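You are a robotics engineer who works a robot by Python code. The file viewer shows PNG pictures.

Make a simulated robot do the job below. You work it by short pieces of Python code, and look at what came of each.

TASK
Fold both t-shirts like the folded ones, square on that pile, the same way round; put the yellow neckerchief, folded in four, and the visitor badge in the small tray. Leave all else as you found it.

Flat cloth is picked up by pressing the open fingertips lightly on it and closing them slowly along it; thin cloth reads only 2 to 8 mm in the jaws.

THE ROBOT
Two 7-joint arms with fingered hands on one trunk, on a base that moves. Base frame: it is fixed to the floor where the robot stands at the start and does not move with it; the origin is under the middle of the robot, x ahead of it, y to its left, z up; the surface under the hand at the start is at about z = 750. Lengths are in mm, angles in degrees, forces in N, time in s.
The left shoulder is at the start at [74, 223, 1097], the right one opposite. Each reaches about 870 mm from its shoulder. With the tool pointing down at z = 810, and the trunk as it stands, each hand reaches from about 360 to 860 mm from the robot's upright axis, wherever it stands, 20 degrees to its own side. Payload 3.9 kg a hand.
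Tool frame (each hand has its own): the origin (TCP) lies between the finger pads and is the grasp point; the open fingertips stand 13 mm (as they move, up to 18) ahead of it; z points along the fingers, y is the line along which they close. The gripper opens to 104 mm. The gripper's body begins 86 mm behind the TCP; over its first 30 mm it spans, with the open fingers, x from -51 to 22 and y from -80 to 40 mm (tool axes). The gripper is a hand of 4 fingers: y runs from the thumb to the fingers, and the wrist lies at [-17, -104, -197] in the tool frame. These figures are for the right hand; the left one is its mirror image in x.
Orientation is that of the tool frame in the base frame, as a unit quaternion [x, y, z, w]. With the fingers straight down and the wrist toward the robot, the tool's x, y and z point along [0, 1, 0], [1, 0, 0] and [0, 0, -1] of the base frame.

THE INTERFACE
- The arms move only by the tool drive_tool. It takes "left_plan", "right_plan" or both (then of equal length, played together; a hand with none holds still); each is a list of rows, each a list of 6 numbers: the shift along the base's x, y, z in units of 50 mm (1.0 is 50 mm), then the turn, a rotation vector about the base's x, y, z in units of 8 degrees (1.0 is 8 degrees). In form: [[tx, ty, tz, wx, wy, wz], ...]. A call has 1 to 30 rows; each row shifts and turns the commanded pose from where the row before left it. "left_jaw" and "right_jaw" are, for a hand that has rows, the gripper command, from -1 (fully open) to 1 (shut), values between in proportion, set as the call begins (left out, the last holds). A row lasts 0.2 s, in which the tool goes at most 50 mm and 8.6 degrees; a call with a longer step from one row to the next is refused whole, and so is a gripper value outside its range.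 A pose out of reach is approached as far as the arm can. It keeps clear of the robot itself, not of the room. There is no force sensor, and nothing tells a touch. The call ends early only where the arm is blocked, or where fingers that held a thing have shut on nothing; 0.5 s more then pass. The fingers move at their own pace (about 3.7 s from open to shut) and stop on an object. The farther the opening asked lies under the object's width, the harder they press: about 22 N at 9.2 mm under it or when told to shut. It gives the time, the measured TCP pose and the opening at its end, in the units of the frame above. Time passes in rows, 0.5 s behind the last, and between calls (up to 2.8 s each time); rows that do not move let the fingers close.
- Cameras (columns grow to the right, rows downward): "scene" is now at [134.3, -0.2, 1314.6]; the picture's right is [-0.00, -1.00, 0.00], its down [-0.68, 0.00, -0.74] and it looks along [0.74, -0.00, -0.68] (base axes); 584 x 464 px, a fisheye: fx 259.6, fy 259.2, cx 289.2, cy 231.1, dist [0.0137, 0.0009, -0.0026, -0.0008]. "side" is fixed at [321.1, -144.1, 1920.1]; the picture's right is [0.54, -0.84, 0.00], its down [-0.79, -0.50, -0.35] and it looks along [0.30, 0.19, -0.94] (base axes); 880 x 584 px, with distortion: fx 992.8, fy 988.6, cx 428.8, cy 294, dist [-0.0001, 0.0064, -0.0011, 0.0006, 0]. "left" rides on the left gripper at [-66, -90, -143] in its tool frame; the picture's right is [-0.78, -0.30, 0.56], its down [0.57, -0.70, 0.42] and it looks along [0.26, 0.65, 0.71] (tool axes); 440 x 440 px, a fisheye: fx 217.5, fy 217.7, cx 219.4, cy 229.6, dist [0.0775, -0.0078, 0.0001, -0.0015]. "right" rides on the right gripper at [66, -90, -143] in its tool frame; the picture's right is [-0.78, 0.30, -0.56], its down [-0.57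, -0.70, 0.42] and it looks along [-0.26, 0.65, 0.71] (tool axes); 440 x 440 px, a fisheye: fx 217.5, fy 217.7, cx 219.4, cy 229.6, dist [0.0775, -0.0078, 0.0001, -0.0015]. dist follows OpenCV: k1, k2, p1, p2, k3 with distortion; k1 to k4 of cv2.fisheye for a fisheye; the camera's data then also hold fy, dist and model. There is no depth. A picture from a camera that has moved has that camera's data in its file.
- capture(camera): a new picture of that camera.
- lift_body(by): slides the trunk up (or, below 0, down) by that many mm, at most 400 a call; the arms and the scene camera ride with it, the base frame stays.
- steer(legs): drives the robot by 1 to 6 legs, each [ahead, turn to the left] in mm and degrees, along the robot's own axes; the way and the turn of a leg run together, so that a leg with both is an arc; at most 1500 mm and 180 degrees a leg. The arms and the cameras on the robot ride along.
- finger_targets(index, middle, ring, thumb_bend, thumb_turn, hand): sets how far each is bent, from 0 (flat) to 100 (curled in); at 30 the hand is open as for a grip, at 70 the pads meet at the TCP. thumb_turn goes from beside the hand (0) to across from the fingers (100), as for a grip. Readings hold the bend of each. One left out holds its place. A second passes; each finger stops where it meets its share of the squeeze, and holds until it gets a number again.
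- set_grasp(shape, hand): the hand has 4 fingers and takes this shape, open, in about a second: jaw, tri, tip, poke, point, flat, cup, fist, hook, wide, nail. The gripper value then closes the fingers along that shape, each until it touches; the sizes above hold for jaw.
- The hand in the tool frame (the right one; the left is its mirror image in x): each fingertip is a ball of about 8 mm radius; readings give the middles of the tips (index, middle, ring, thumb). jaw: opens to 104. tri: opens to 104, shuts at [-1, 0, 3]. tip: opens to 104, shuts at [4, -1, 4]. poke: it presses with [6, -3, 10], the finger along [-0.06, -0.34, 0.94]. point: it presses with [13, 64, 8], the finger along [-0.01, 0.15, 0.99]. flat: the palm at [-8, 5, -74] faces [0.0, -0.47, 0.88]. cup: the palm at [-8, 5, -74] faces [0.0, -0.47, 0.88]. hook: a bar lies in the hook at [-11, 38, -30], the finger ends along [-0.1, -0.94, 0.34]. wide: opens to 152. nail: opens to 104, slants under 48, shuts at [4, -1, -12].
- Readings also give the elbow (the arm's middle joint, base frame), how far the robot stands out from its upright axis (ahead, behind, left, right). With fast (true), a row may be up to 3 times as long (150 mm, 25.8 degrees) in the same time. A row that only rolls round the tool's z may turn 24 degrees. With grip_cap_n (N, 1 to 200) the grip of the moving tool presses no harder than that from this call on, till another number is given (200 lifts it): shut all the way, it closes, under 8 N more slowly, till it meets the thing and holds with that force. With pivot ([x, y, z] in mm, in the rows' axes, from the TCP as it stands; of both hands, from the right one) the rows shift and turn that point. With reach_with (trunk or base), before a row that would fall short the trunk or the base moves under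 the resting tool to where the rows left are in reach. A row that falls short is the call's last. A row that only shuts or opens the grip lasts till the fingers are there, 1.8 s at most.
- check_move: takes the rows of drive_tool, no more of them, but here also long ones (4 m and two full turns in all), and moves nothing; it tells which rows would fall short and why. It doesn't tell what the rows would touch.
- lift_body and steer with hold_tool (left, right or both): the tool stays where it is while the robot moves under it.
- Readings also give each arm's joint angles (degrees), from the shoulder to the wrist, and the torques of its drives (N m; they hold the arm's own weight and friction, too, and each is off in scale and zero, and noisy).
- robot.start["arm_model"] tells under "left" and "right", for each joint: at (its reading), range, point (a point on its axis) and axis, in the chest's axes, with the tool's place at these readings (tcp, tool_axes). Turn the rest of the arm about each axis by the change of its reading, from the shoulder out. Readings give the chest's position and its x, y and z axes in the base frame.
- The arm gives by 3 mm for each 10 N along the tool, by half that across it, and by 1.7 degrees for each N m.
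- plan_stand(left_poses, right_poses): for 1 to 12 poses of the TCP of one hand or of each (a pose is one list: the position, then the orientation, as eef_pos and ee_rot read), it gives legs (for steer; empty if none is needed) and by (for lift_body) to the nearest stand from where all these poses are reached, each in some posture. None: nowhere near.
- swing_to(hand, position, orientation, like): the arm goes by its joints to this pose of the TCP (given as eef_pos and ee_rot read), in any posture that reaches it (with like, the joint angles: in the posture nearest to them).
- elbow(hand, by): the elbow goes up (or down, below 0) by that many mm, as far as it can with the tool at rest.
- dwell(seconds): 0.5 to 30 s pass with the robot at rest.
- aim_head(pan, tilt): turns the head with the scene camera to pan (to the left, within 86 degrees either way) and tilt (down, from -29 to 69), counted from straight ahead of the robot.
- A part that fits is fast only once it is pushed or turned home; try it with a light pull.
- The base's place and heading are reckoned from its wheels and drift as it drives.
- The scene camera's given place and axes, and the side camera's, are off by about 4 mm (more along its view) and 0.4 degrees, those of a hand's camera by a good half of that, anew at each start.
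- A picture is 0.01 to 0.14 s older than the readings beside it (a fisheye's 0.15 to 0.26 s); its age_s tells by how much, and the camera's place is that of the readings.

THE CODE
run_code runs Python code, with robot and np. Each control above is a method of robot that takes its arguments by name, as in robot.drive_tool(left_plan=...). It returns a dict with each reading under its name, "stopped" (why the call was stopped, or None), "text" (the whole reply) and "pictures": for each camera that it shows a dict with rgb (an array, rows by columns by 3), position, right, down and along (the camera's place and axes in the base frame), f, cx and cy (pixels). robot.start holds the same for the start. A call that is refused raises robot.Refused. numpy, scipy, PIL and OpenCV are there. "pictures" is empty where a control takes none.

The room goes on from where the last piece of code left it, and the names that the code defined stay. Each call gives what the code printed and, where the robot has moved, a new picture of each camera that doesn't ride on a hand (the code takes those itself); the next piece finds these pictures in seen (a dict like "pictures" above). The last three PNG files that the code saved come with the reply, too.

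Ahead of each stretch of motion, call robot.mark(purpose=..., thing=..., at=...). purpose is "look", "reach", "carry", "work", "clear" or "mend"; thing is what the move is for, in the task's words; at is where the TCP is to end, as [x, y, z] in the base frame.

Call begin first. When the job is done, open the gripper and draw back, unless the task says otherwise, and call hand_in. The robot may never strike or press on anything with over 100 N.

Request:
begin()

```text
The code runs in /workdir/runs/start0.
time_s: 0.0
left_eef_pos: [484.7, 281.3, 931.7]
left_ee_rot: [0.708, 0.706, -0.001, -0.003]
left_grip_width: 103.7
left_shape: jaw
left_bend: [30.0, 30.0, 30.0, 30.0, 98.0]
left_fingertips: [[-11.9, 58.9, 3.1], [11.3, 59.8, 2.9], [35.2, 59.8, 0.4], [0.1, -60.0, 0.8]]
left_joint angles: [11.5, 36.4, 1.3, 138.2, 32.7, -105.9, 28.6]
left_joint torques: [9.8, 5.94, 4.49, 4.25, -0.84, 0.68, 0.04]
left_elbow: [158.1, 392.0, 876.1]
right_eef_pos: [482.5, -193.1, 927.6]
right_ee_rot: [0.706, 0.708, 0.001, -0.003]
right_grip_width: 103.7
right_shape: jaw
right_bend: [30.0, 30.0, 30.0, 30.0, 98.0]
right_fingertips: [[12.2, 58.7, 3.5], [-10.9, 59.4, 3.6], [-34.3, 59.1, -0.1], [0.3, -60.0, 0.6]]
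right_joint angles: [17.9, 14.1, -11.8, 137.0, 7.6, -115.0, 23.9]
right_joint torques: [8.9, 0.7, 1.79, 5.67, -0.94, 0.72, 0.08]
right_elbow: [193.1, -279.9, 838.0]
trunk travel left (down, up): [-550.0, 390.0]
robot x, y, heading: [2.8, -2.5, 0.0]
stands out: [560.0, 240.0, 470.0, 350.0]
chest position: [0.1, -0.0, 1096.9]
chest axes: [[1.0, 0.0, -0.0001], [0.0, 1.0, 0.0], [0.0001, 0.0, 1.0]]
head pan, tilt: [-0.1, 42.7]
at 0 s; pictures: scene, side
```

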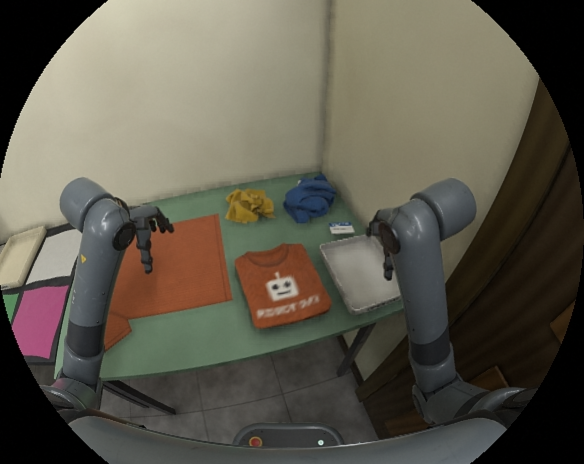

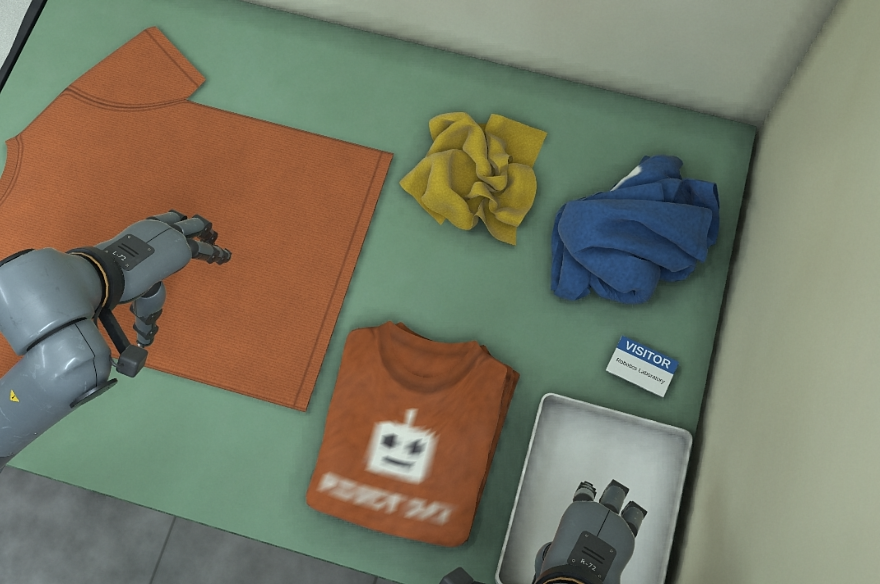

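```python
import numpy as np, cv2, os, json
from PIL import Image
print(os.getcwd())
st=robot.start
print(st.keys())
for k,v in st['pictures'].items():
    print(k,{kk:(vv if kk!='rgb' else vv.shape) for kk,vv in v.items()})
print(st['arm_model'])
def save(img,name,scale=1,crop=None):
    a=img
    if crop is not None:
        x0,y0,x1,y1=crop; a=a[y0:y1,x0:x1]
    a=cv2.resize(np.ascontiguousarray(a),None,fx=scale,fy=scale,interpolation=cv2.INTER_CUBIC)
    Image.fromarray(a).save(name)
save(st['pictures']['scene']['rgb'],'scene0.png',3,(0,130,480,440))
save(st['pictures']['side']['rgb'],'side0.png',2)
```

```text
/workdir/runs/start0
dict_keys(['stopped', 'text', 'time_s', 'left_eef_pos', 'left_ee_rot', 'left_grip_width', 'left_shape', 'left_bend', 'left_fingertips', 'left_joint angles', 'left_joint torques', 'left_elbow', 'right_eef_pos', 'right_ee_rot', 'right_grip_width', 'right_shape', 'right_bend', 'right_fingertips', 'right_joint angles', 'right_joint torques', 'right_elbow', 'trunk travel left (down, up)', 'robot x, y, heading', 'stands out', 'chest position', 'chest axes', 'head pan, tilt', 'pictures', 'arm_model'])
scene {'position': array([ 1.3430e+02, -2.0000e-01,  1.3146e+03]), 'right': array([-0.0025, -1.    ,  0.    ]), 'down': array([-0.6778,  0.0017, -0.7353]), 'along': array([ 0.7353, -0.0019, -0.6778]), 'f': 259.6, 'cx': 289.2, 'cy': 231.1, 'fy': 259.2, 'dist': array([ 0.0137,  0.0009, -0.0026, -0.0008]), 'model': 'fisheye', 'age_s': 0.232, 'rgb': (464, 584, 3)}
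right {'position': array([ 392.2, -128. , 1071.4]), 'right': array([ 0.2998, -0.7787,  0.551 ]), 'down': array([-0.7008, -0.5717, -0.4267]), 'along': array([ 0.6473, -0.2582, -0.7171]), 'f': 217.5, 'cx': 219.4, 'cy': 229.6, 'fy': 217.7, 'dist': array([ 0.0775, -0.0078,  0.0001, -0.0015]), 'model': 'fisheye', 'age_s': 0.191, 'rgb': (440, 440, 3)}
left {'position': array([ 394.6,  214.5, 1075. ]), 'right': array([-0.3034, -0.7714, -0.5594]), 'down': array([-0.7004,  0.5786, -0.418 ]), 'along': array([ 0.6461,  0.265 , -0.7158]), 'f': 217.5, 'cx': 219.4, 'cy': 229.6, 'fy': 217.7, 'dist': array([ 0.0775, -0.0078,  0.0001, -0.0015]), 'model': 'fisheye', 'age_s': 0.234, 'rgb': (440, 440, 3)}
side {'position': array([ 321.1, -144.1, 1920.1]), 'right': array([ 0.5389, -0.8424,  0.    ]), 'down': array([-0.7887, -0.5045, -0.3513]), 'along': array([ 0.2959,  0.1893, -0.9363]), 'f': 992.8, 'cx': 428.8, 'cy': 294.0, 'fy': 988.6, 'dist': array([-0.0001,  0.0064, -0.0011,  0.0006,  0.    ]), 'model': 'radial', 'age_s': 0.046, 'rgb': (584, 880, 3)}
{'left': {'at': [11.52, 36.39, 1.3, 138.22, 32.65, -105.91, 28.59], 'range': [[-66.0, 170.0], [-23.0, 147.0], [-147.0, 147.0], [2.0, 144.0], [-164.0, 164.0], [-115.0, 115.0], [-172.0, 172.0]], 'point': [[69.9, 153.5, 0.1], [74.0, 222.9, 0.5], [90.3, 273.9, -67.8], [157.7, 391.6, -220.9], [238.9, 351.6, -153.2], [381.1, 297.6, 32.2], [414.0, 297.7, -11.9]], 'axis': [[0.0, -0.9553, -0.2956], [0.9798, -0.059, 0.1909], [-0.1887, -0.5877, 0.7867], [0.088, -0.808, -0.5825], [-0.5109, 0.4654, -0.7227], [-0.3873, -0.8752, -0.2898], [-0.5979, -0.0008, 0.8015]], 'slides': [False, False, False, False, False, False, False], 'tcp': [484.5, 281.2, -165.0], 'tool_axes': [[0.0043, 1.0, 0.0042], [1.0, -0.0043, -0.0049], [-0.0048, 0.0043, -1.0]]}, 'right': {'at':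 [17.9, 14.08, -11.79, 137.02, 7.64, -115.0, 23.86], 'range': [[-66.0, 170.0], [-23.0, 147.0], [-147.0, 147.0], [2.0, 144.0], [-164.0, 164.0], [-115.0, 115.0], [-172.0, 172.0]], 'point': [[69.9, -153.6, 0.1], [76.2, -222.8, 1.0], [102.8, -242.7, -79.1], [192.6, -280.5, -259.0], [263.6, -239.3, -181.3], [378.3, -211.4, 27.5], [411.3, -211.1, -16.5]], 'axis': [[0.0, -0.9554, 0.2955], [-0.9516, -0.0908, -0.2937], [0.307, -0.229, -0.9237], [0.2107, -0.9302, 0.3006], [0.4081, 0.3631, 0.8376], [0.3269, -0.9148, 0.2373], [0.6, 0.007, -0.7999]], 'slides': [False, False, False, False, False, False, False], 'tcp': [482.2, -193.1, -169.2], 'tool_axes': [[-0.0037, 1.0, 0.0059], [1.0, 0.0037, -0.0022], [-0.0022, 0.0059, -1.0]]}}
at 0 s; pictures: scene0.png, side0.png
```

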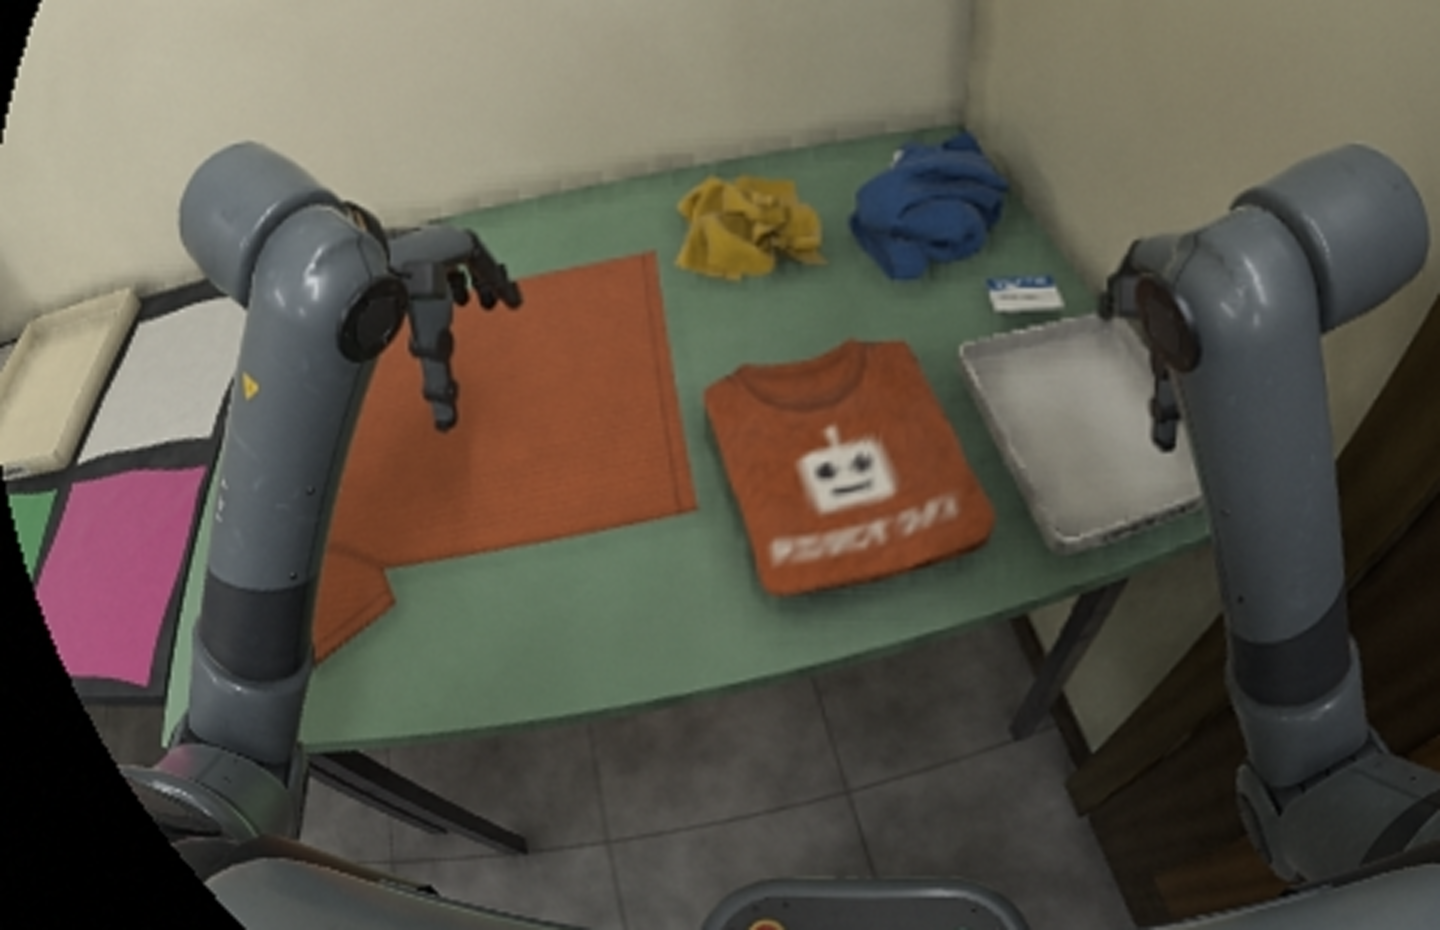

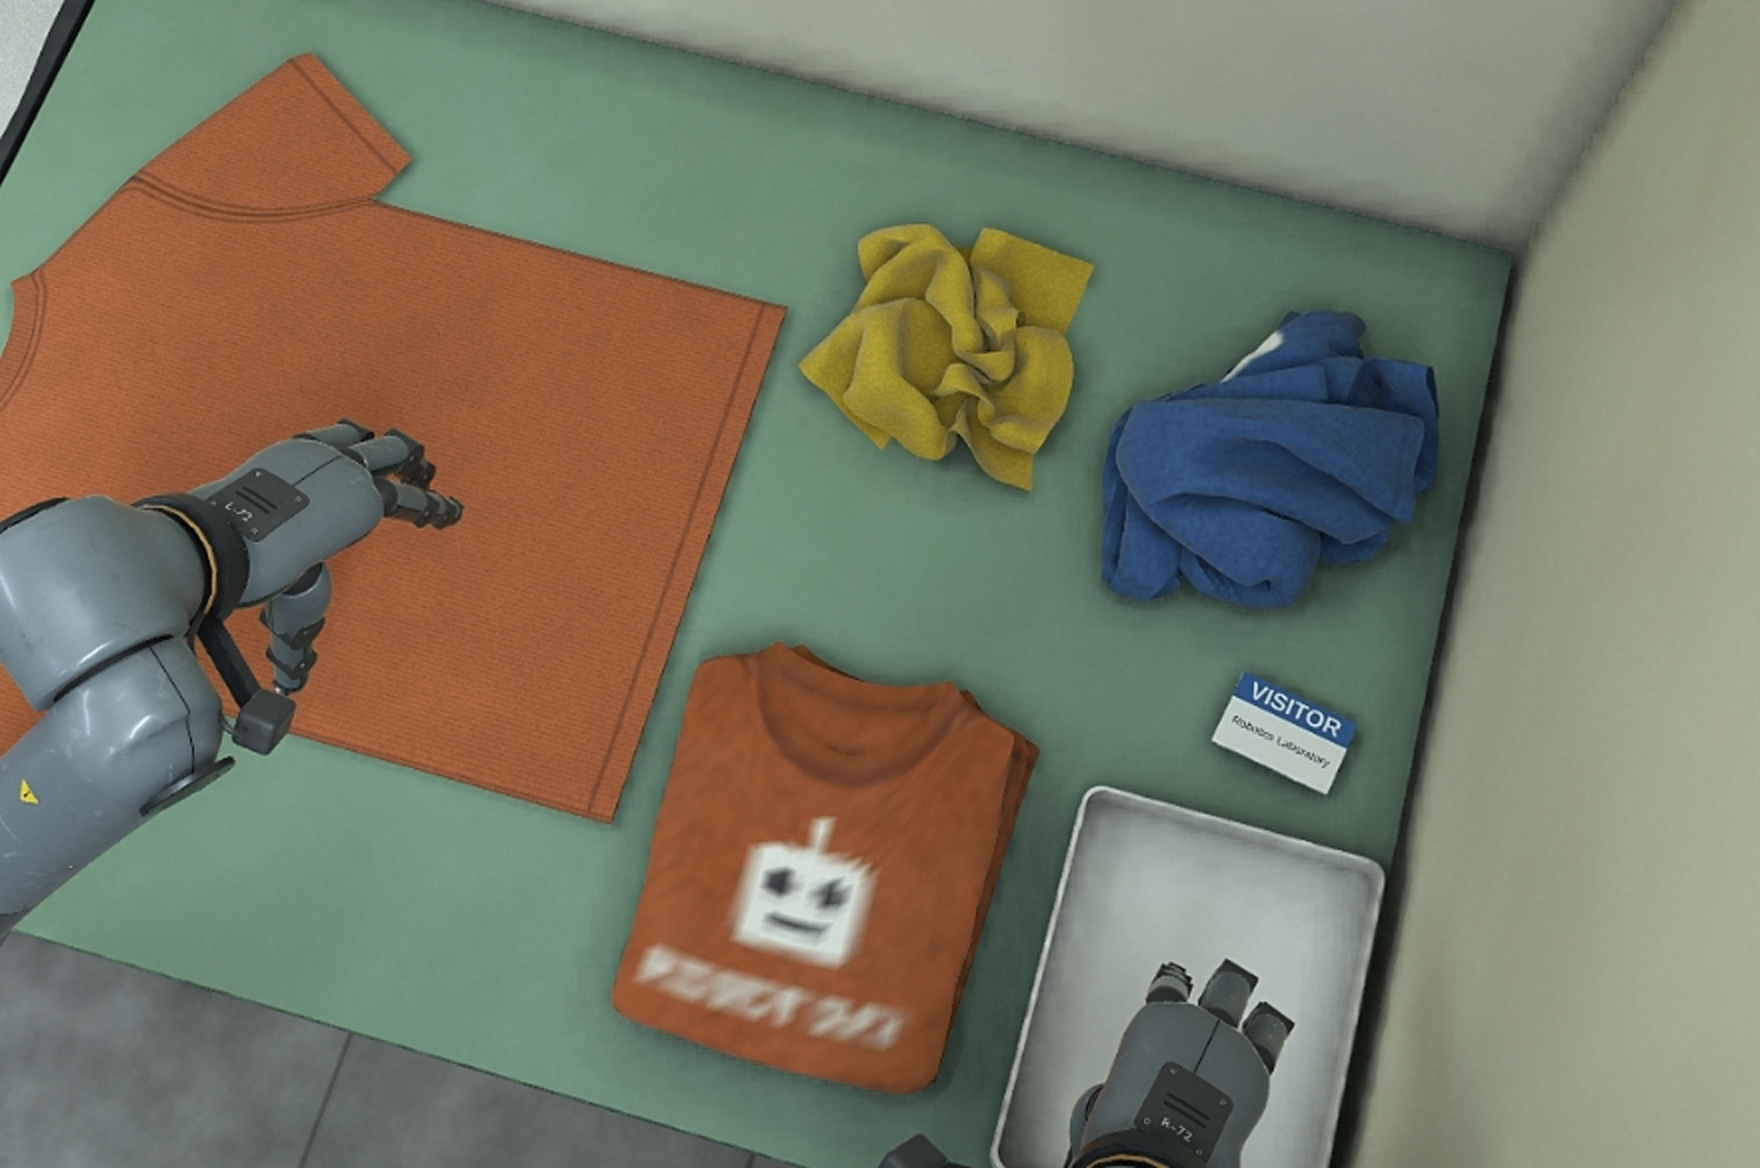

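```python
def proj(cam,P):
    P=np.asarray(P,float); sh=P.shape[:-1]; P=P.reshape(-1,3)-np.asarray(cam['position'],float)
    x=P@np.asarray(cam['right']); y=P@np.asarray(cam['down']); z=P@np.asarray(cam['along'])
    d=np.asarray(cam['dist'],float)
    if cam['model']=='fisheye':
        r=np.hypot(x,y)+1e-9; th=np.arctan2(r,z)
        td=th*(1+d[0]*th**2+d[1]*th**4+d[2]*th**6+d[3]*th**8)
        u=cam['f']*td*x/r+cam['cx']; v=cam['fy']*td*y/r+cam['cy']
        bad=th>1.45
    else:
        bad=z<=1
        z=np.maximum(z,1)
        a=x/z;b=y/z;r2=a*a+b*b
        k=1+d[0]*r2+d[1]*r2**2+d[4]*r2**3
        aa=a*k+2*d[2]*a*b+d[3]*(r2+2*a*a); bb=b*k+d[2]*(r2+2*b*b)+2*d[3]*a*b
        u=cam['f']*aa+cam['cx']; v=cam['fy']*bb+cam['cy']
    u=np.where(bad,-1e4,u); v=np.where(bad,-1e4,v)
    return np.stack([u,v],-1).reshape(*sh,2)
def ray(cam,u,v):
    d=np.asarray(cam['dist'],float)
    a=(u-cam['cx'])/cam['f']; b=(v-cam['cy'])/cam['fy']
    if cam['model']=='fisheye':
        td=np.hypot(a,b)+1e-12; th=td
        for _ in range(30):
            th=th-(th*(1+d[0]*th**2+d[1]*th**4+d[2]*th**6+d[3]*th**8)-td)/(1+3*d[0]*th**2+5*d[1]*th**4+7*d[2]*th**6+9*d[3]*th**8)
        c=np.array([np.sin(th)*a/td,np.sin(th)*b/td,np.cos(th)])
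    else:
        p=cv2.undistortPoints(np.array([[[u,v]]],float),np.array([[cam['f'],0,cam['cx']],[0,cam['fy'],cam['cy']],[0,0,1]]),d)[0,0]
        c=np.array([p[0],p[1],1.])
    w=c[0]*np.asarray(cam['right'])+c[1]*np.asarray(cam['down'])+c[2]*np.asarray(cam['along'])
    return w/np.linalg.norm(w)
def onz(cam,u,v,z=750):
    w=ray(cam,u,v); p=np.asarray(cam['position'],float)
    return p+w*(z-p[2])/w[2]
def tri(obs):
    A=np.zeros((3,3));b=np.zeros(3)
    for cam,u,v in obs:
        w=ray(cam,u,v);M=np.eye(3)-np.outer(w,w);A+=M;b+=M@np.asarray(cam['position'],float)
    P=np.linalg.solve(A,b)
    res=[np.linalg.norm(np.cross(P-cam['position'],ray(cam,u,v))) for cam,u,v in obs]
    return P,np.round(res,1)
def top(cam,z=750,xr=(150,1100),yr=(-450,900),s=1.0,grid=100,name=None):
    xs=np.arange(xr[1],xr[0],-1/s); ys=np.arange(yr[1],yr[0],-1/s)
    Y,X=np.meshgrid(ys,xs); P=np.stack([X,Y,np.full_like(X,z)],-1)
    uv=proj(cam,P).astype(np.float32)
    im=cv2.remap(cam['rgb'],uv[...,0],uv[...,1],cv2.INTER_CUBIC)
    if grid:
        for x in range(int(np.ceil(xr[0]/grid)*grid),int(xr[1]),grid):
            r=int((xr[1]-x)*s)
            for y in range(int(np.ceil(yr[0]/grid)*grid),int(yr[1]),grid):
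                c=int((yr[1]-y)*s); cv2.drawMarker(im,(c,r),(255,255,255),cv2.MARKER_CROSS,8,1)
            cv2.putText(im,str(x),(2,r+4),0,0.45,(255,255,0),1)
        for y in range(int(np.ceil(yr[0]/grid)*grid),int(yr[1]),grid):
            c=int((yr[1]-y)*s); cv2.putText(im,str(y),(c-12,14),0,0.45,(255,255,0),1)
    if name: Image.fromarray(im).save(name)
    return im
S0=st['pictures']
top(S0['side'],name='a.png',xr=(150,1150),yr=(-450,950))
top(S0['scene'],name='b.png',xr=(0,1150),yr=(-450,1350),s=0.9)
save(np.hstack([S0['left']['rgb'],S0['right']['rgb']]),'c.png',2)
```

```text
at 0 s; pictures: a.png, b.png, c.png
```

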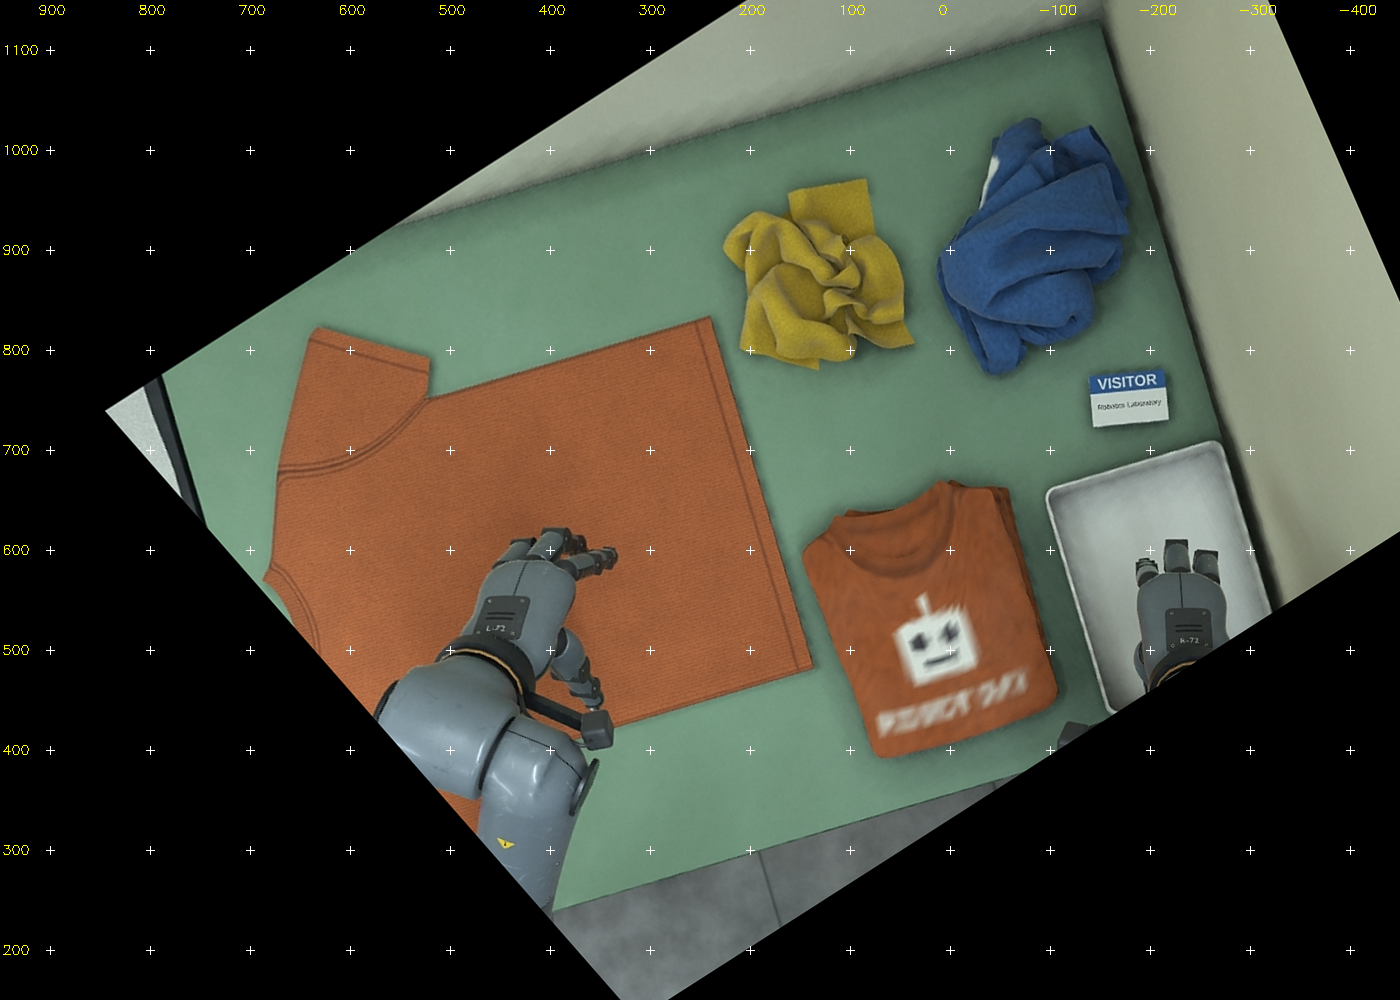

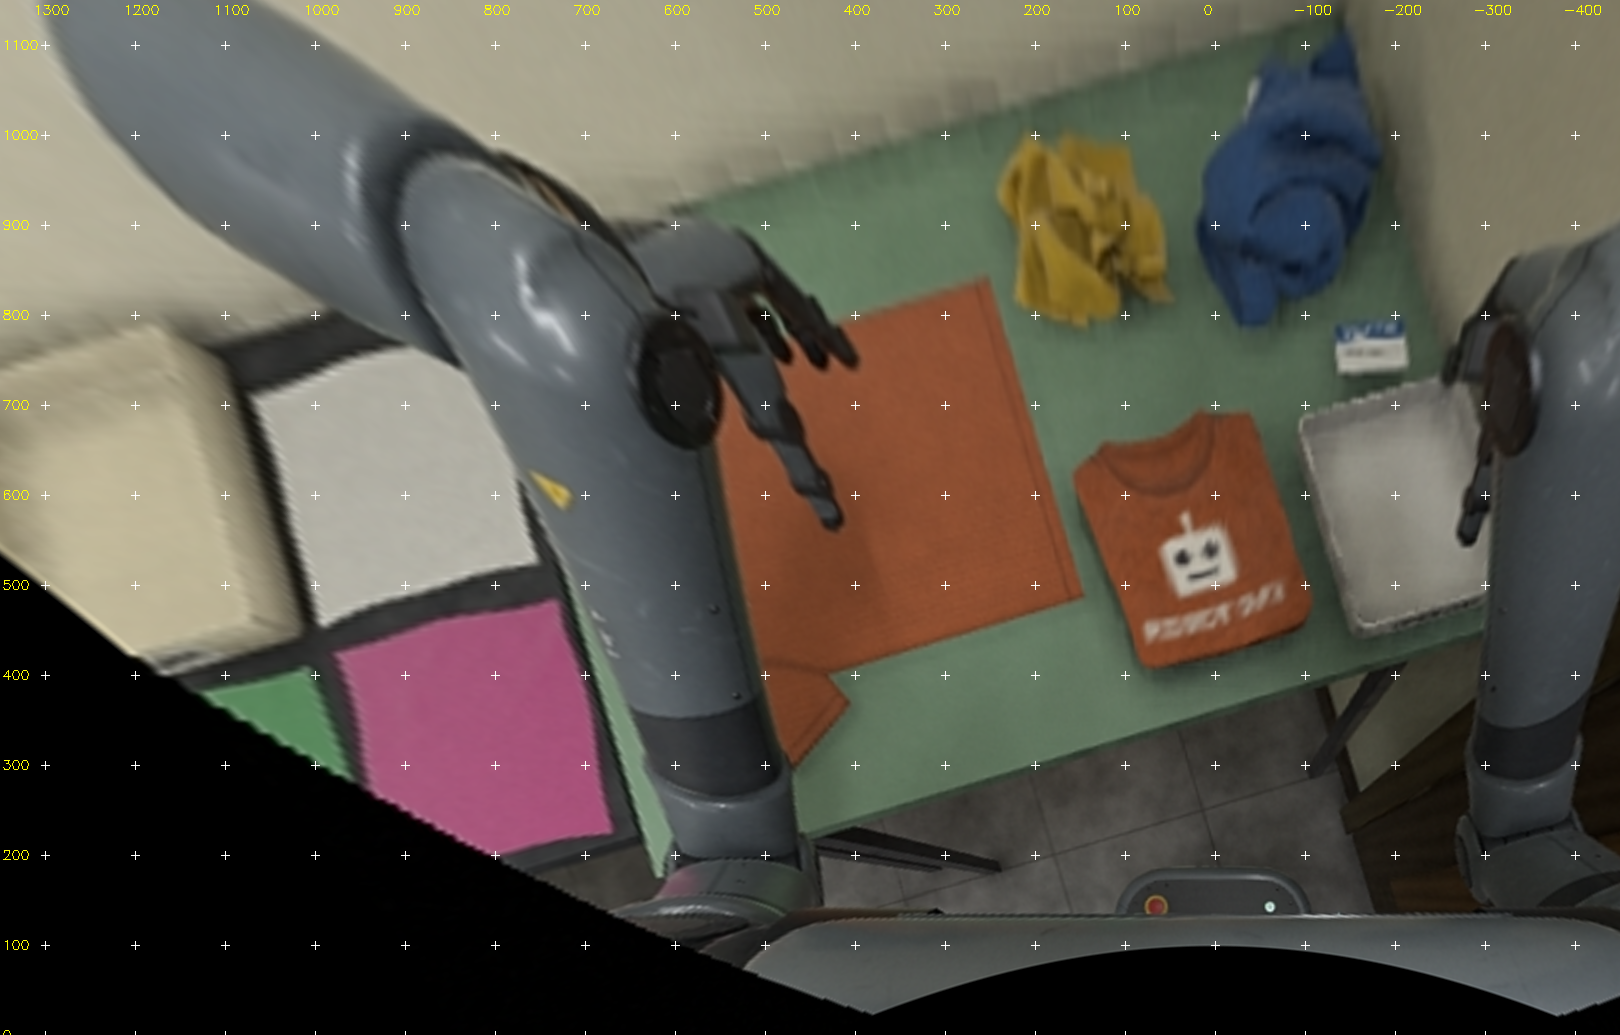

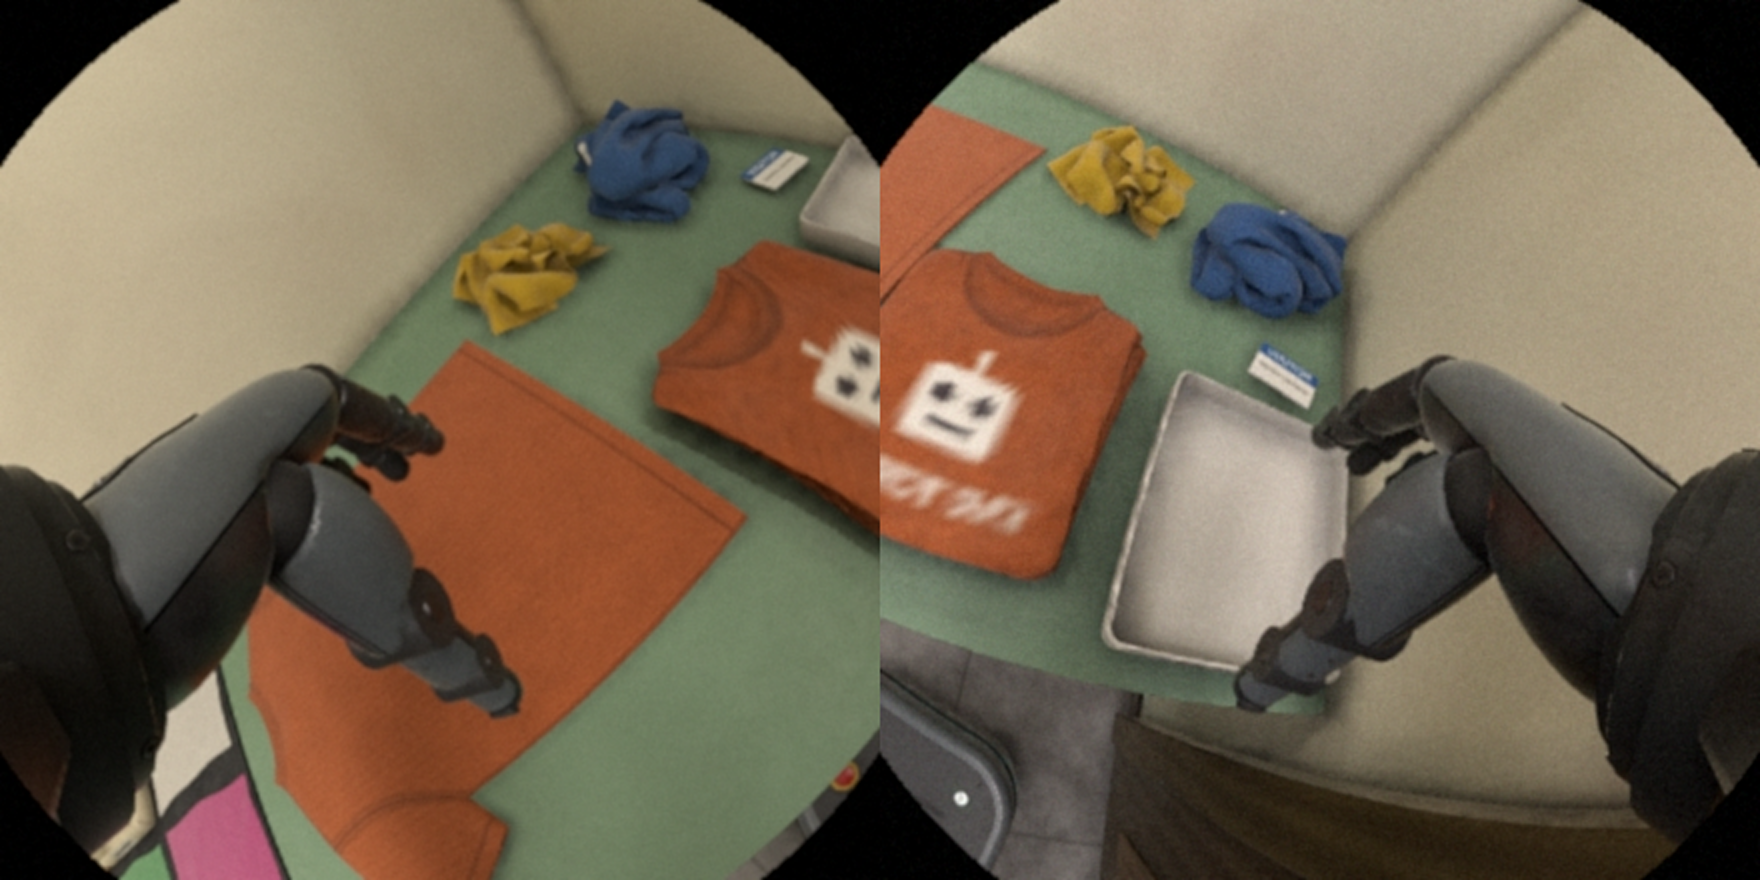

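```python
import time
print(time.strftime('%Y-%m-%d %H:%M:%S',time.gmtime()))
print(st['text'][:200])
def avgcap(name,n=6):
    ims=[]
    for i in range(n):
        r=robot.capture(camera=name); c=r['pictures'][name]; ims.append(c['rgb'].astype(np.float32))
    c=dict(c); c['rgb']=np.clip(np.mean(ims,0),0,255).astype(np.uint8); return c,r
A={}
for n in ['side','scene','left','right']:
    A[n],r=avgcap(n,4)
print(r['time_s'])
save(A['side']['rgb'],'a.png',4,(280,300,720,570))
save(A['side']['rgb'],'b.png',4,(380,90,760,330))
l=cv2.resize(A['left']['rgb'][30:290,210:440],None,fx=4,fy=4,interpolation=cv2.INTER_CUBIC)
rr=cv2.resize(A['right']['rgb'][50:310,0:240],None,fx=4,fy=4,interpolation=cv2.INTER_CUBIC)
Image.fromarray(np.hstack([l,rr])).save('c.png')
```

```text
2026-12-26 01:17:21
time_s: 0.0
left_eef_pos: [484.7, 281.3, 931.7]
left_ee_rot: [0.708, 0.706, -0.001, -0.003]
left_grip_width: 103.7
left_shape: jaw
left_bend: [30.0, 30.0, 30.0, 30.0, 98.0]
left_fingertips: [[-11.9, 5
Traceback (most recent call last):
  File "code3", line 13, in <module>
    print(r['time_s'])
          ~^^^^^^^^^^
KeyError: 'time_s'
at 0 s; pictures: none, as the robot has not moved
```

```python
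print(r.keys())
save(A['side']['rgb'],'a.png',4,(280,300,720,570))
save(A['side']['rgb'],'b.png',4,(380,90,760,330))
l=cv2.resize(A['left']['rgb'][30:290,210:440],None,fx=4,fy=4,interpolation=cv2.INTER_CUBIC)
rr=cv2.resize(A['right']['rgb'][50:310,0:240],None,fx=4,fy=4,interpolation=cv2.INTER_CUBIC)
Image.fromarray(np.hstack([l,rr])).save('c.png')
```

```text
dict_keys(['stopped', 'text', 'taken', 'pictures'])
at 0 s; pictures: a.png, b.png, c.png
```

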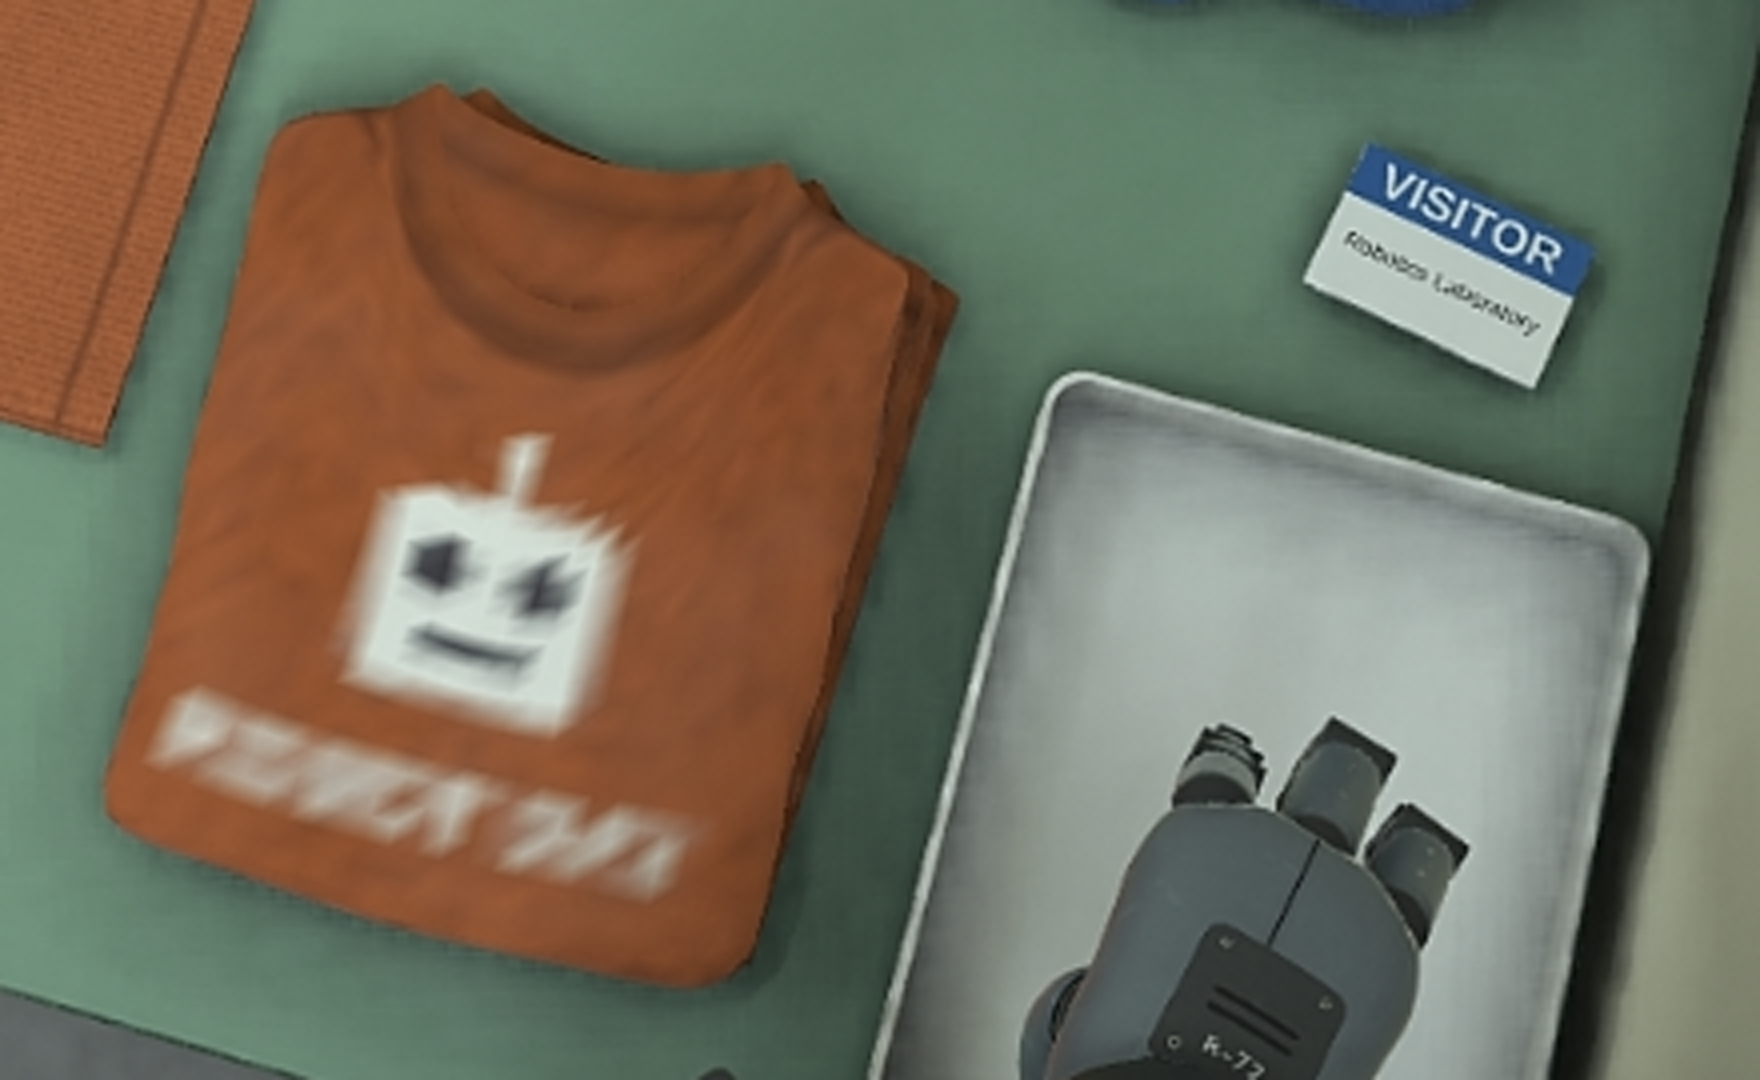

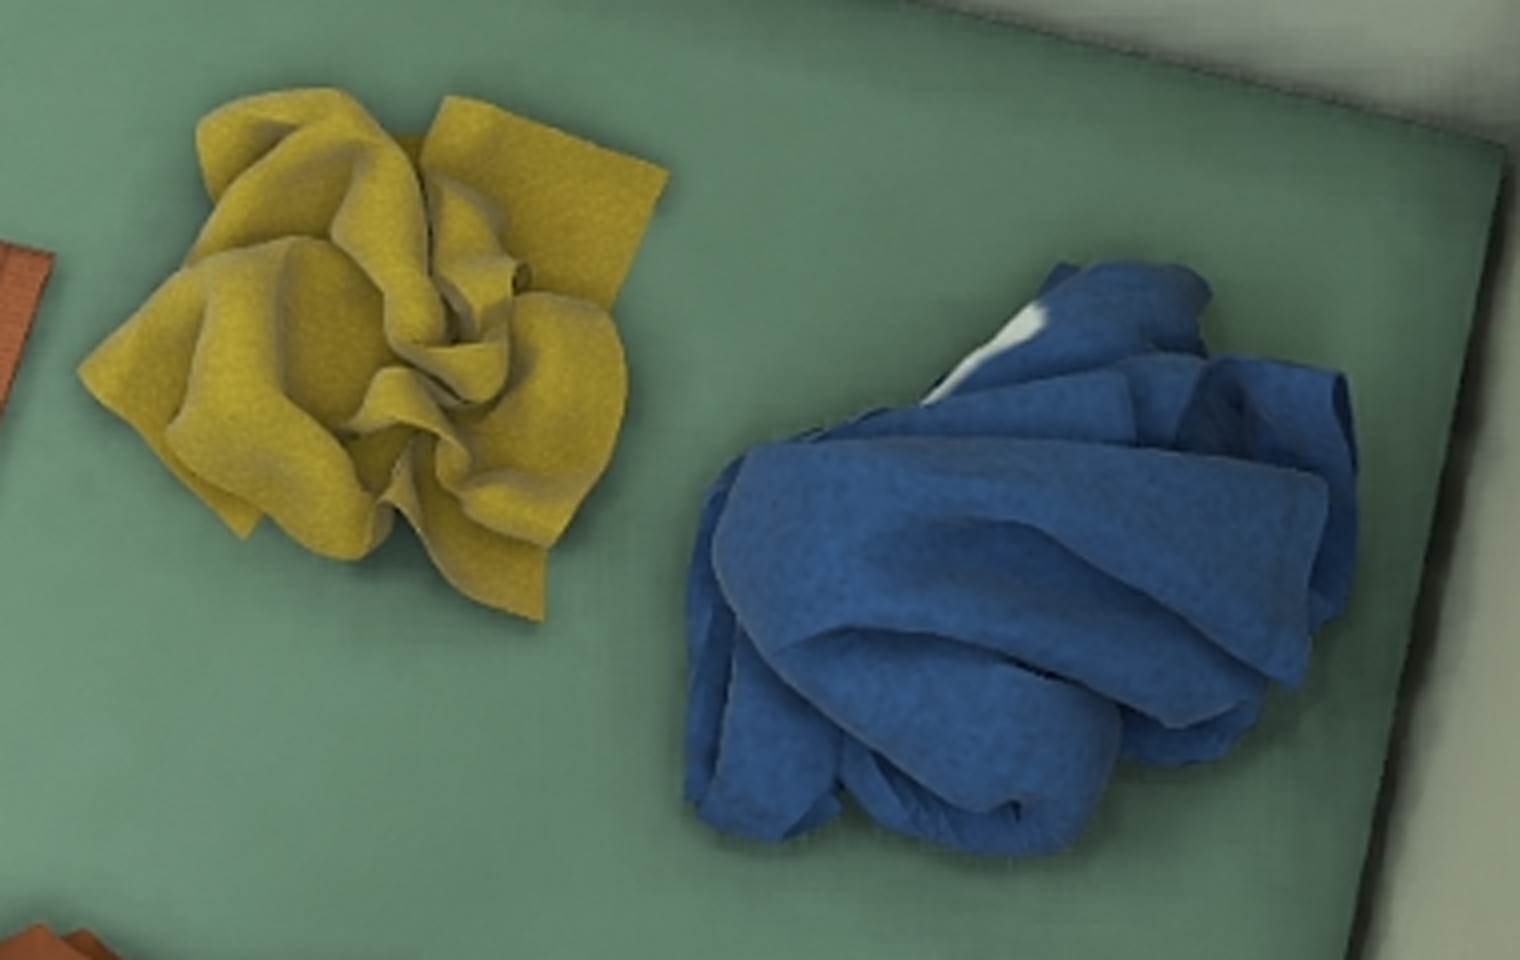

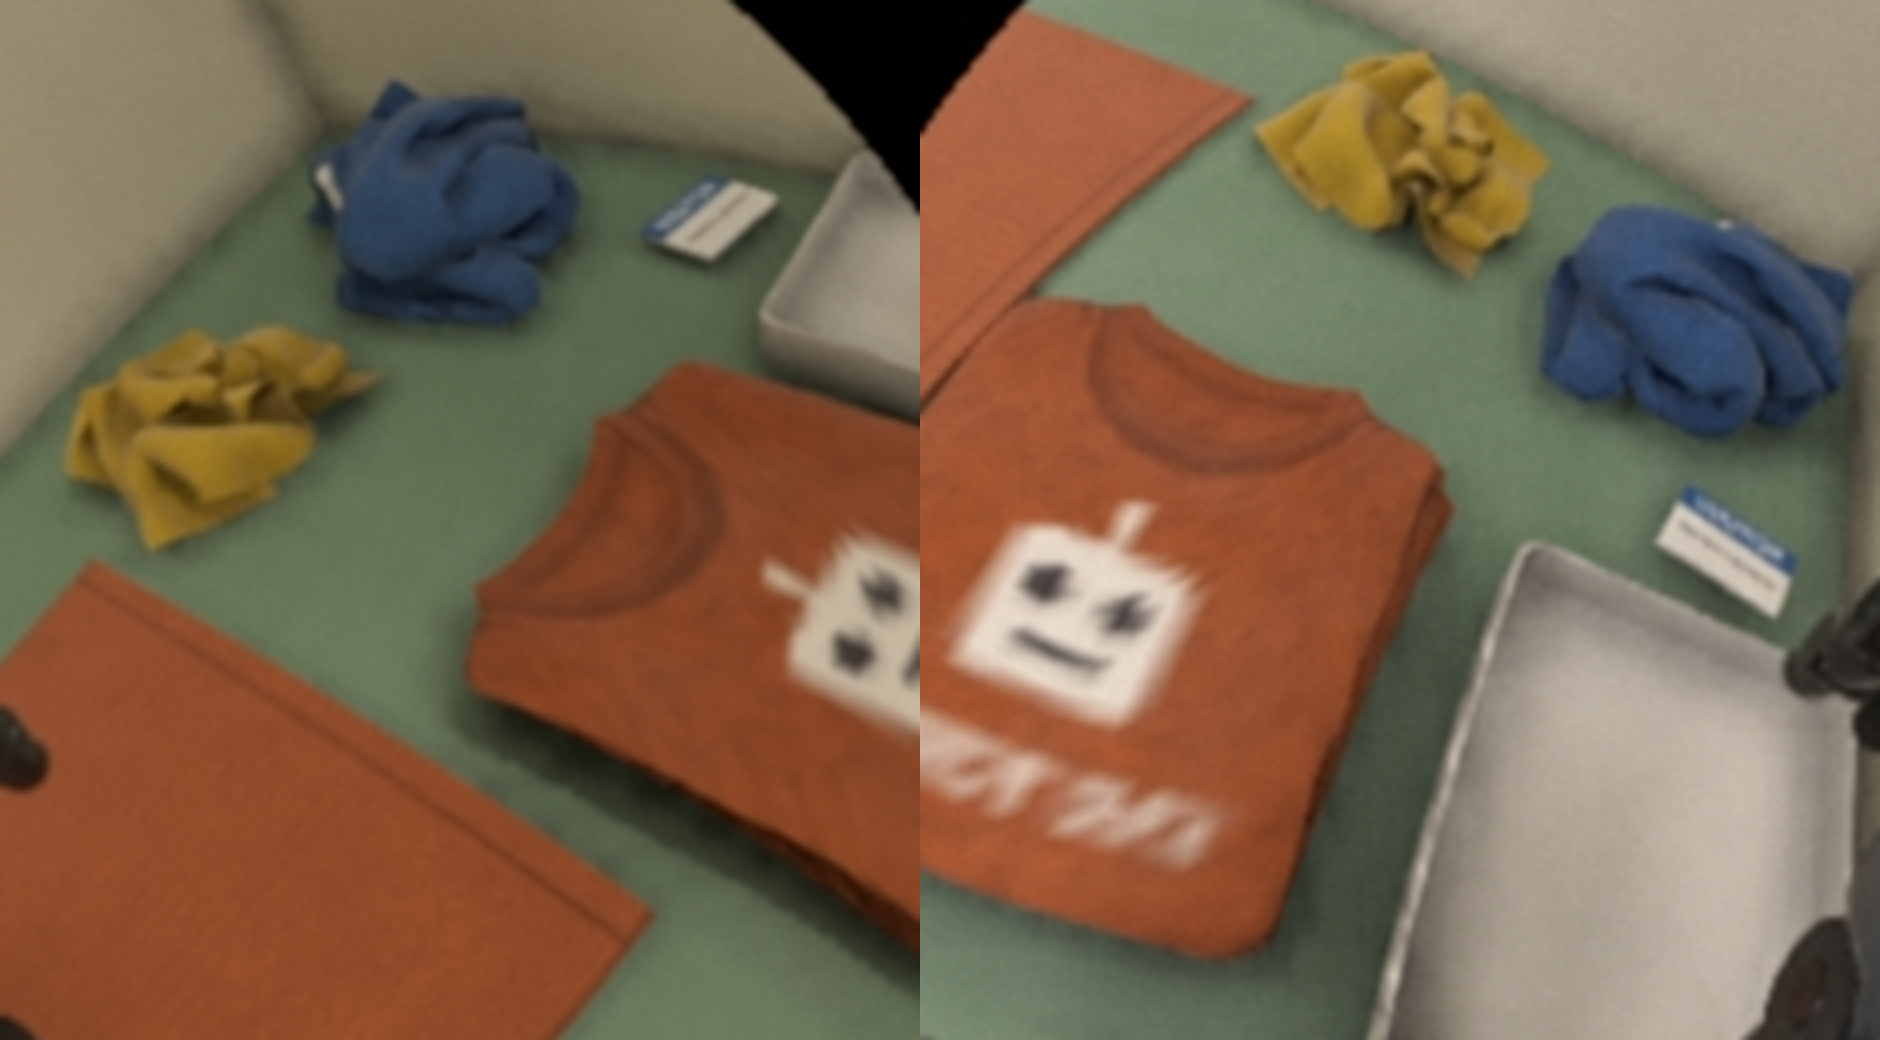

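```python
from scipy.spatial.transform import Rotation as R
from scipy.optimize import least_squares
def un(p,s,x0,y0): return ((p[0]+.5)/s-.5+x0,(p[1]+.5)/s-.5+y0)
sa=lambda *p:un(p,4,280,300); sb=lambda *p:un(p,4,380,90); le=lambda *p:un(p,4,210,30); ri=lambda *p:un((p[0]-920,p[1]),4,0,50); sc=lambda *p:un(p,3,0,130)
F={
'hemN':dict(side=sa(104,447),left=le(655,912),scene=sc(697,510)),
'hemF':dict(side=sb(54,255),left=le(93,561),right=ri(1253,99),scene=sc(656,252)),
'bTL':dict(side=sa(1369,144),left=le(644,235),right=ri(1688,485),scene=sc(987,278)),
'bTR':dict(side=sa(1595,248),left=le(709,177),right=ri(1799,555),scene=sc(1054,275)),
'bBR':dict(side=sa(1535,389),left=le(778,198),right=ri(1777,618),scene=sc(1063,308)),
'bBL':dict(side=sa(1304,282),left=le(710,262),right=ri(1654,541),scene=sc(995,312)),
'cL':dict(side=sa(440,85),left=le(477,585),right=ri(1141,305),scene=sc(745,364)),
'cR':dict(side=sa(781,163),left=le(598,420),right=ri(1356,391),scene=sc(858,340)),
'ant':dict(side=sa(527,436),left=le(765,570),right=ri(1139,504),scene=sc(831,427)),
'eL':dict(side=sa(437,566),left=le(851,651),right=ri(1047,583),scene=sc(826,471)),
'eR':dict(side=sa(545,592),left=le(881,591),right=ri(1125,613),scene=sc(863,465)),
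'n1':dict(side=sb(78,371),left=le(154,549),right=ri(1256,129),scene=sc(676,265)),
'n2':dict(side=sb(247,541),left=le(277,492),right=ri(1320,211),scene=sc(731,279)),
'n3':dict(side=sb(543,623),left=le(381,372),right=ri(1470,277),scene=sc(824,264)),
'n4':dict(side=sb(669,174),right=ri(1549,160)),
'pitN':dict(left=un((474,793),2,0,0),scene=sc(386,568)),
'slN':dict(left=un((507,829),2,0,0),scene=sc(395,603)),
'tray':dict(side=sa(1060,383),left=le(764,318),right=ri(1524,546),scene=sc(962,349)),
'pR':dict(side=sa(905,263),left=le(690,361),right=ri(1438,462),scene=sc(906,343)),
}
for k,v in F.items():
    print(k,*tri([(A[c],*p) for c,p in v.items()]))
def adj(cam,d):
    c=dict(cam); Q=R.from_rotvec(np.radians(d[3:])).as_matrix()
    c['position']=np.asarray(cam['position'])+d[:3]
    for k in('right','down','along'): c[k]=Q@np.asarray(cam[k])
    return c
cn=['side','scene','left','right']; fk=list(F)
P0=np.array([tri([(A[c],*p) for c,p in F[k].items()])[0] for k in fk])
def res(x):
    d=x[:24].reshape(4,6); P=x[24:].reshape(-1,3); cs={n:adj(A[n],d[i]) for i,n in enumerate(cn)}
    out=[]
    for k,p in zip(fk,P):
        for c,uv in F[k].items(): out+=list((proj(cs[c],p)-uv)/0.5)
    for i in range(4): out+=list(d[i,:3]/(3 if i<2 else 2.5))+list(d[i,3:]/(.3 if i<2 else .3))
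    zz=[P[fk.index(k),2] for k in('hemN','hemF','pitN','slN')]
    out+=list((np.array(zz)-np.mean(zz))/0.7)
    return np.array(out)
s=least_squares(res,np.r_[np.zeros(24),P0.ravel()],loss='soft_l1')
np.set_printoptions(precision=2,suppress=True,linewidth=150)
D0=s.x[:24].reshape(4,6);print(D0, np.std(s.fun))
PF=dict(zip(fk,s.x[24:].reshape(-1,3)))
for k in fk: print(k,PF[k])
```

```text
hemN [477.86289128 139.78780815 756.57473791] [6.9 7.9 5.5]
hemF [826.11636224 244.36813783 754.38187727] [8.1 9.6 6.6 5.2]
bTL [ 765.2680842  -133.26733956  758.91856093] [ 7.  13.5  5.9  9.7]
bTR [ 774.7380619  -208.08534451  757.58172867] [ 5.7 12.8  7.2  7.7]
bBR [ 726.17869755 -212.76005399  754.86648143] [ 6.6 10.9  5.4  6.9]
bBL [ 717.62631907 -136.85463354  755.33628178] [ 7.6 11.2  6.1  8.1]
cL [620.2482984  111.79760106 783.69683479] [7.1 9.5 3.6 5.8]
cR [655.3118599   10.90193559 780.60894897] [ 6.4 10.4  6.3  5.8]
ant [542.22255538  29.49126838 789.5175416 ] [6.8 9.4 3.  5.3]
eL [497.32744283  31.40531681 788.1679304 ] [6.8 8.5 2.  5.6]
eR [507.32014463   2.0066444  785.26526611] [7.8 8.5 4.  3.9]
n1 [793.29303619 211.51505727 760.3421092 ] [ 6.6 10.5  4.5  6.6]
n2 [775.02762466 138.99241778 753.1115505 ] [10.2 10.2  2.2 12.9]
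n3 [800.81300768  42.57700639 755.0992024 ] [9.3 9.2 5.7 7.2]
n4 [960.94700751  88.67389946 762.07721305] [7.9 7.9]
pitN [389.03802635 404.45148471 776.33727321] [2.9 2.9]
slN [358.03632426 386.44018657 776.26173585] [0.3 0.3]
tray [643.35522921 -91.87867556 778.88866763] [7.2 9.2 5.7 6.2]
pR [646.32190488 -38.26739786 785.64346386] [ 6.4 10.9  3.4  5.4]
[[-0.    0.39 -1.02  0.27  0.16  0.14]
 [-2.44 -0.22 -2.47 -0.06  0.22 -0.05]
 [ 3.39  2.01  2.91 -0.12 -0.55  0.32]
 [-0.72 -2.27  0.1  -0.26  0.05 -0.22]] 1.0752414133307113
hemN [478.77 141.84 752.2 ]
hemF [828.52 246.71 752.27]
bTL [ 765.85 -132.17  757.77]
bTR [ 773.05 -205.92  759.62]
bBR [ 725.21 -211.57  756.35]
bBL [ 717.69 -136.43  754.93]
cL [622.25 113.79 779.91]
cR [656.9   13.56 778.42]
ant [543.62  30.68 785.79]
eL [498.38  32.21 783.83]
eR [508.48   2.56 782.  ]
n1 [794.72 213.9  758.38]
n2 [776.18 137.51 751.01]
n3 [800.96  42.21 754.7 ]
n4 [960.88  89.38 759.29]
pitN [394.59 419.45 752.3 ]
slN [360.84 401.8  752.41]
tray [643.84 -91.32 777.94]
pR [646.27 -37.42 784.74]
at 0 s; pictures: none, as the robot has not moved
```

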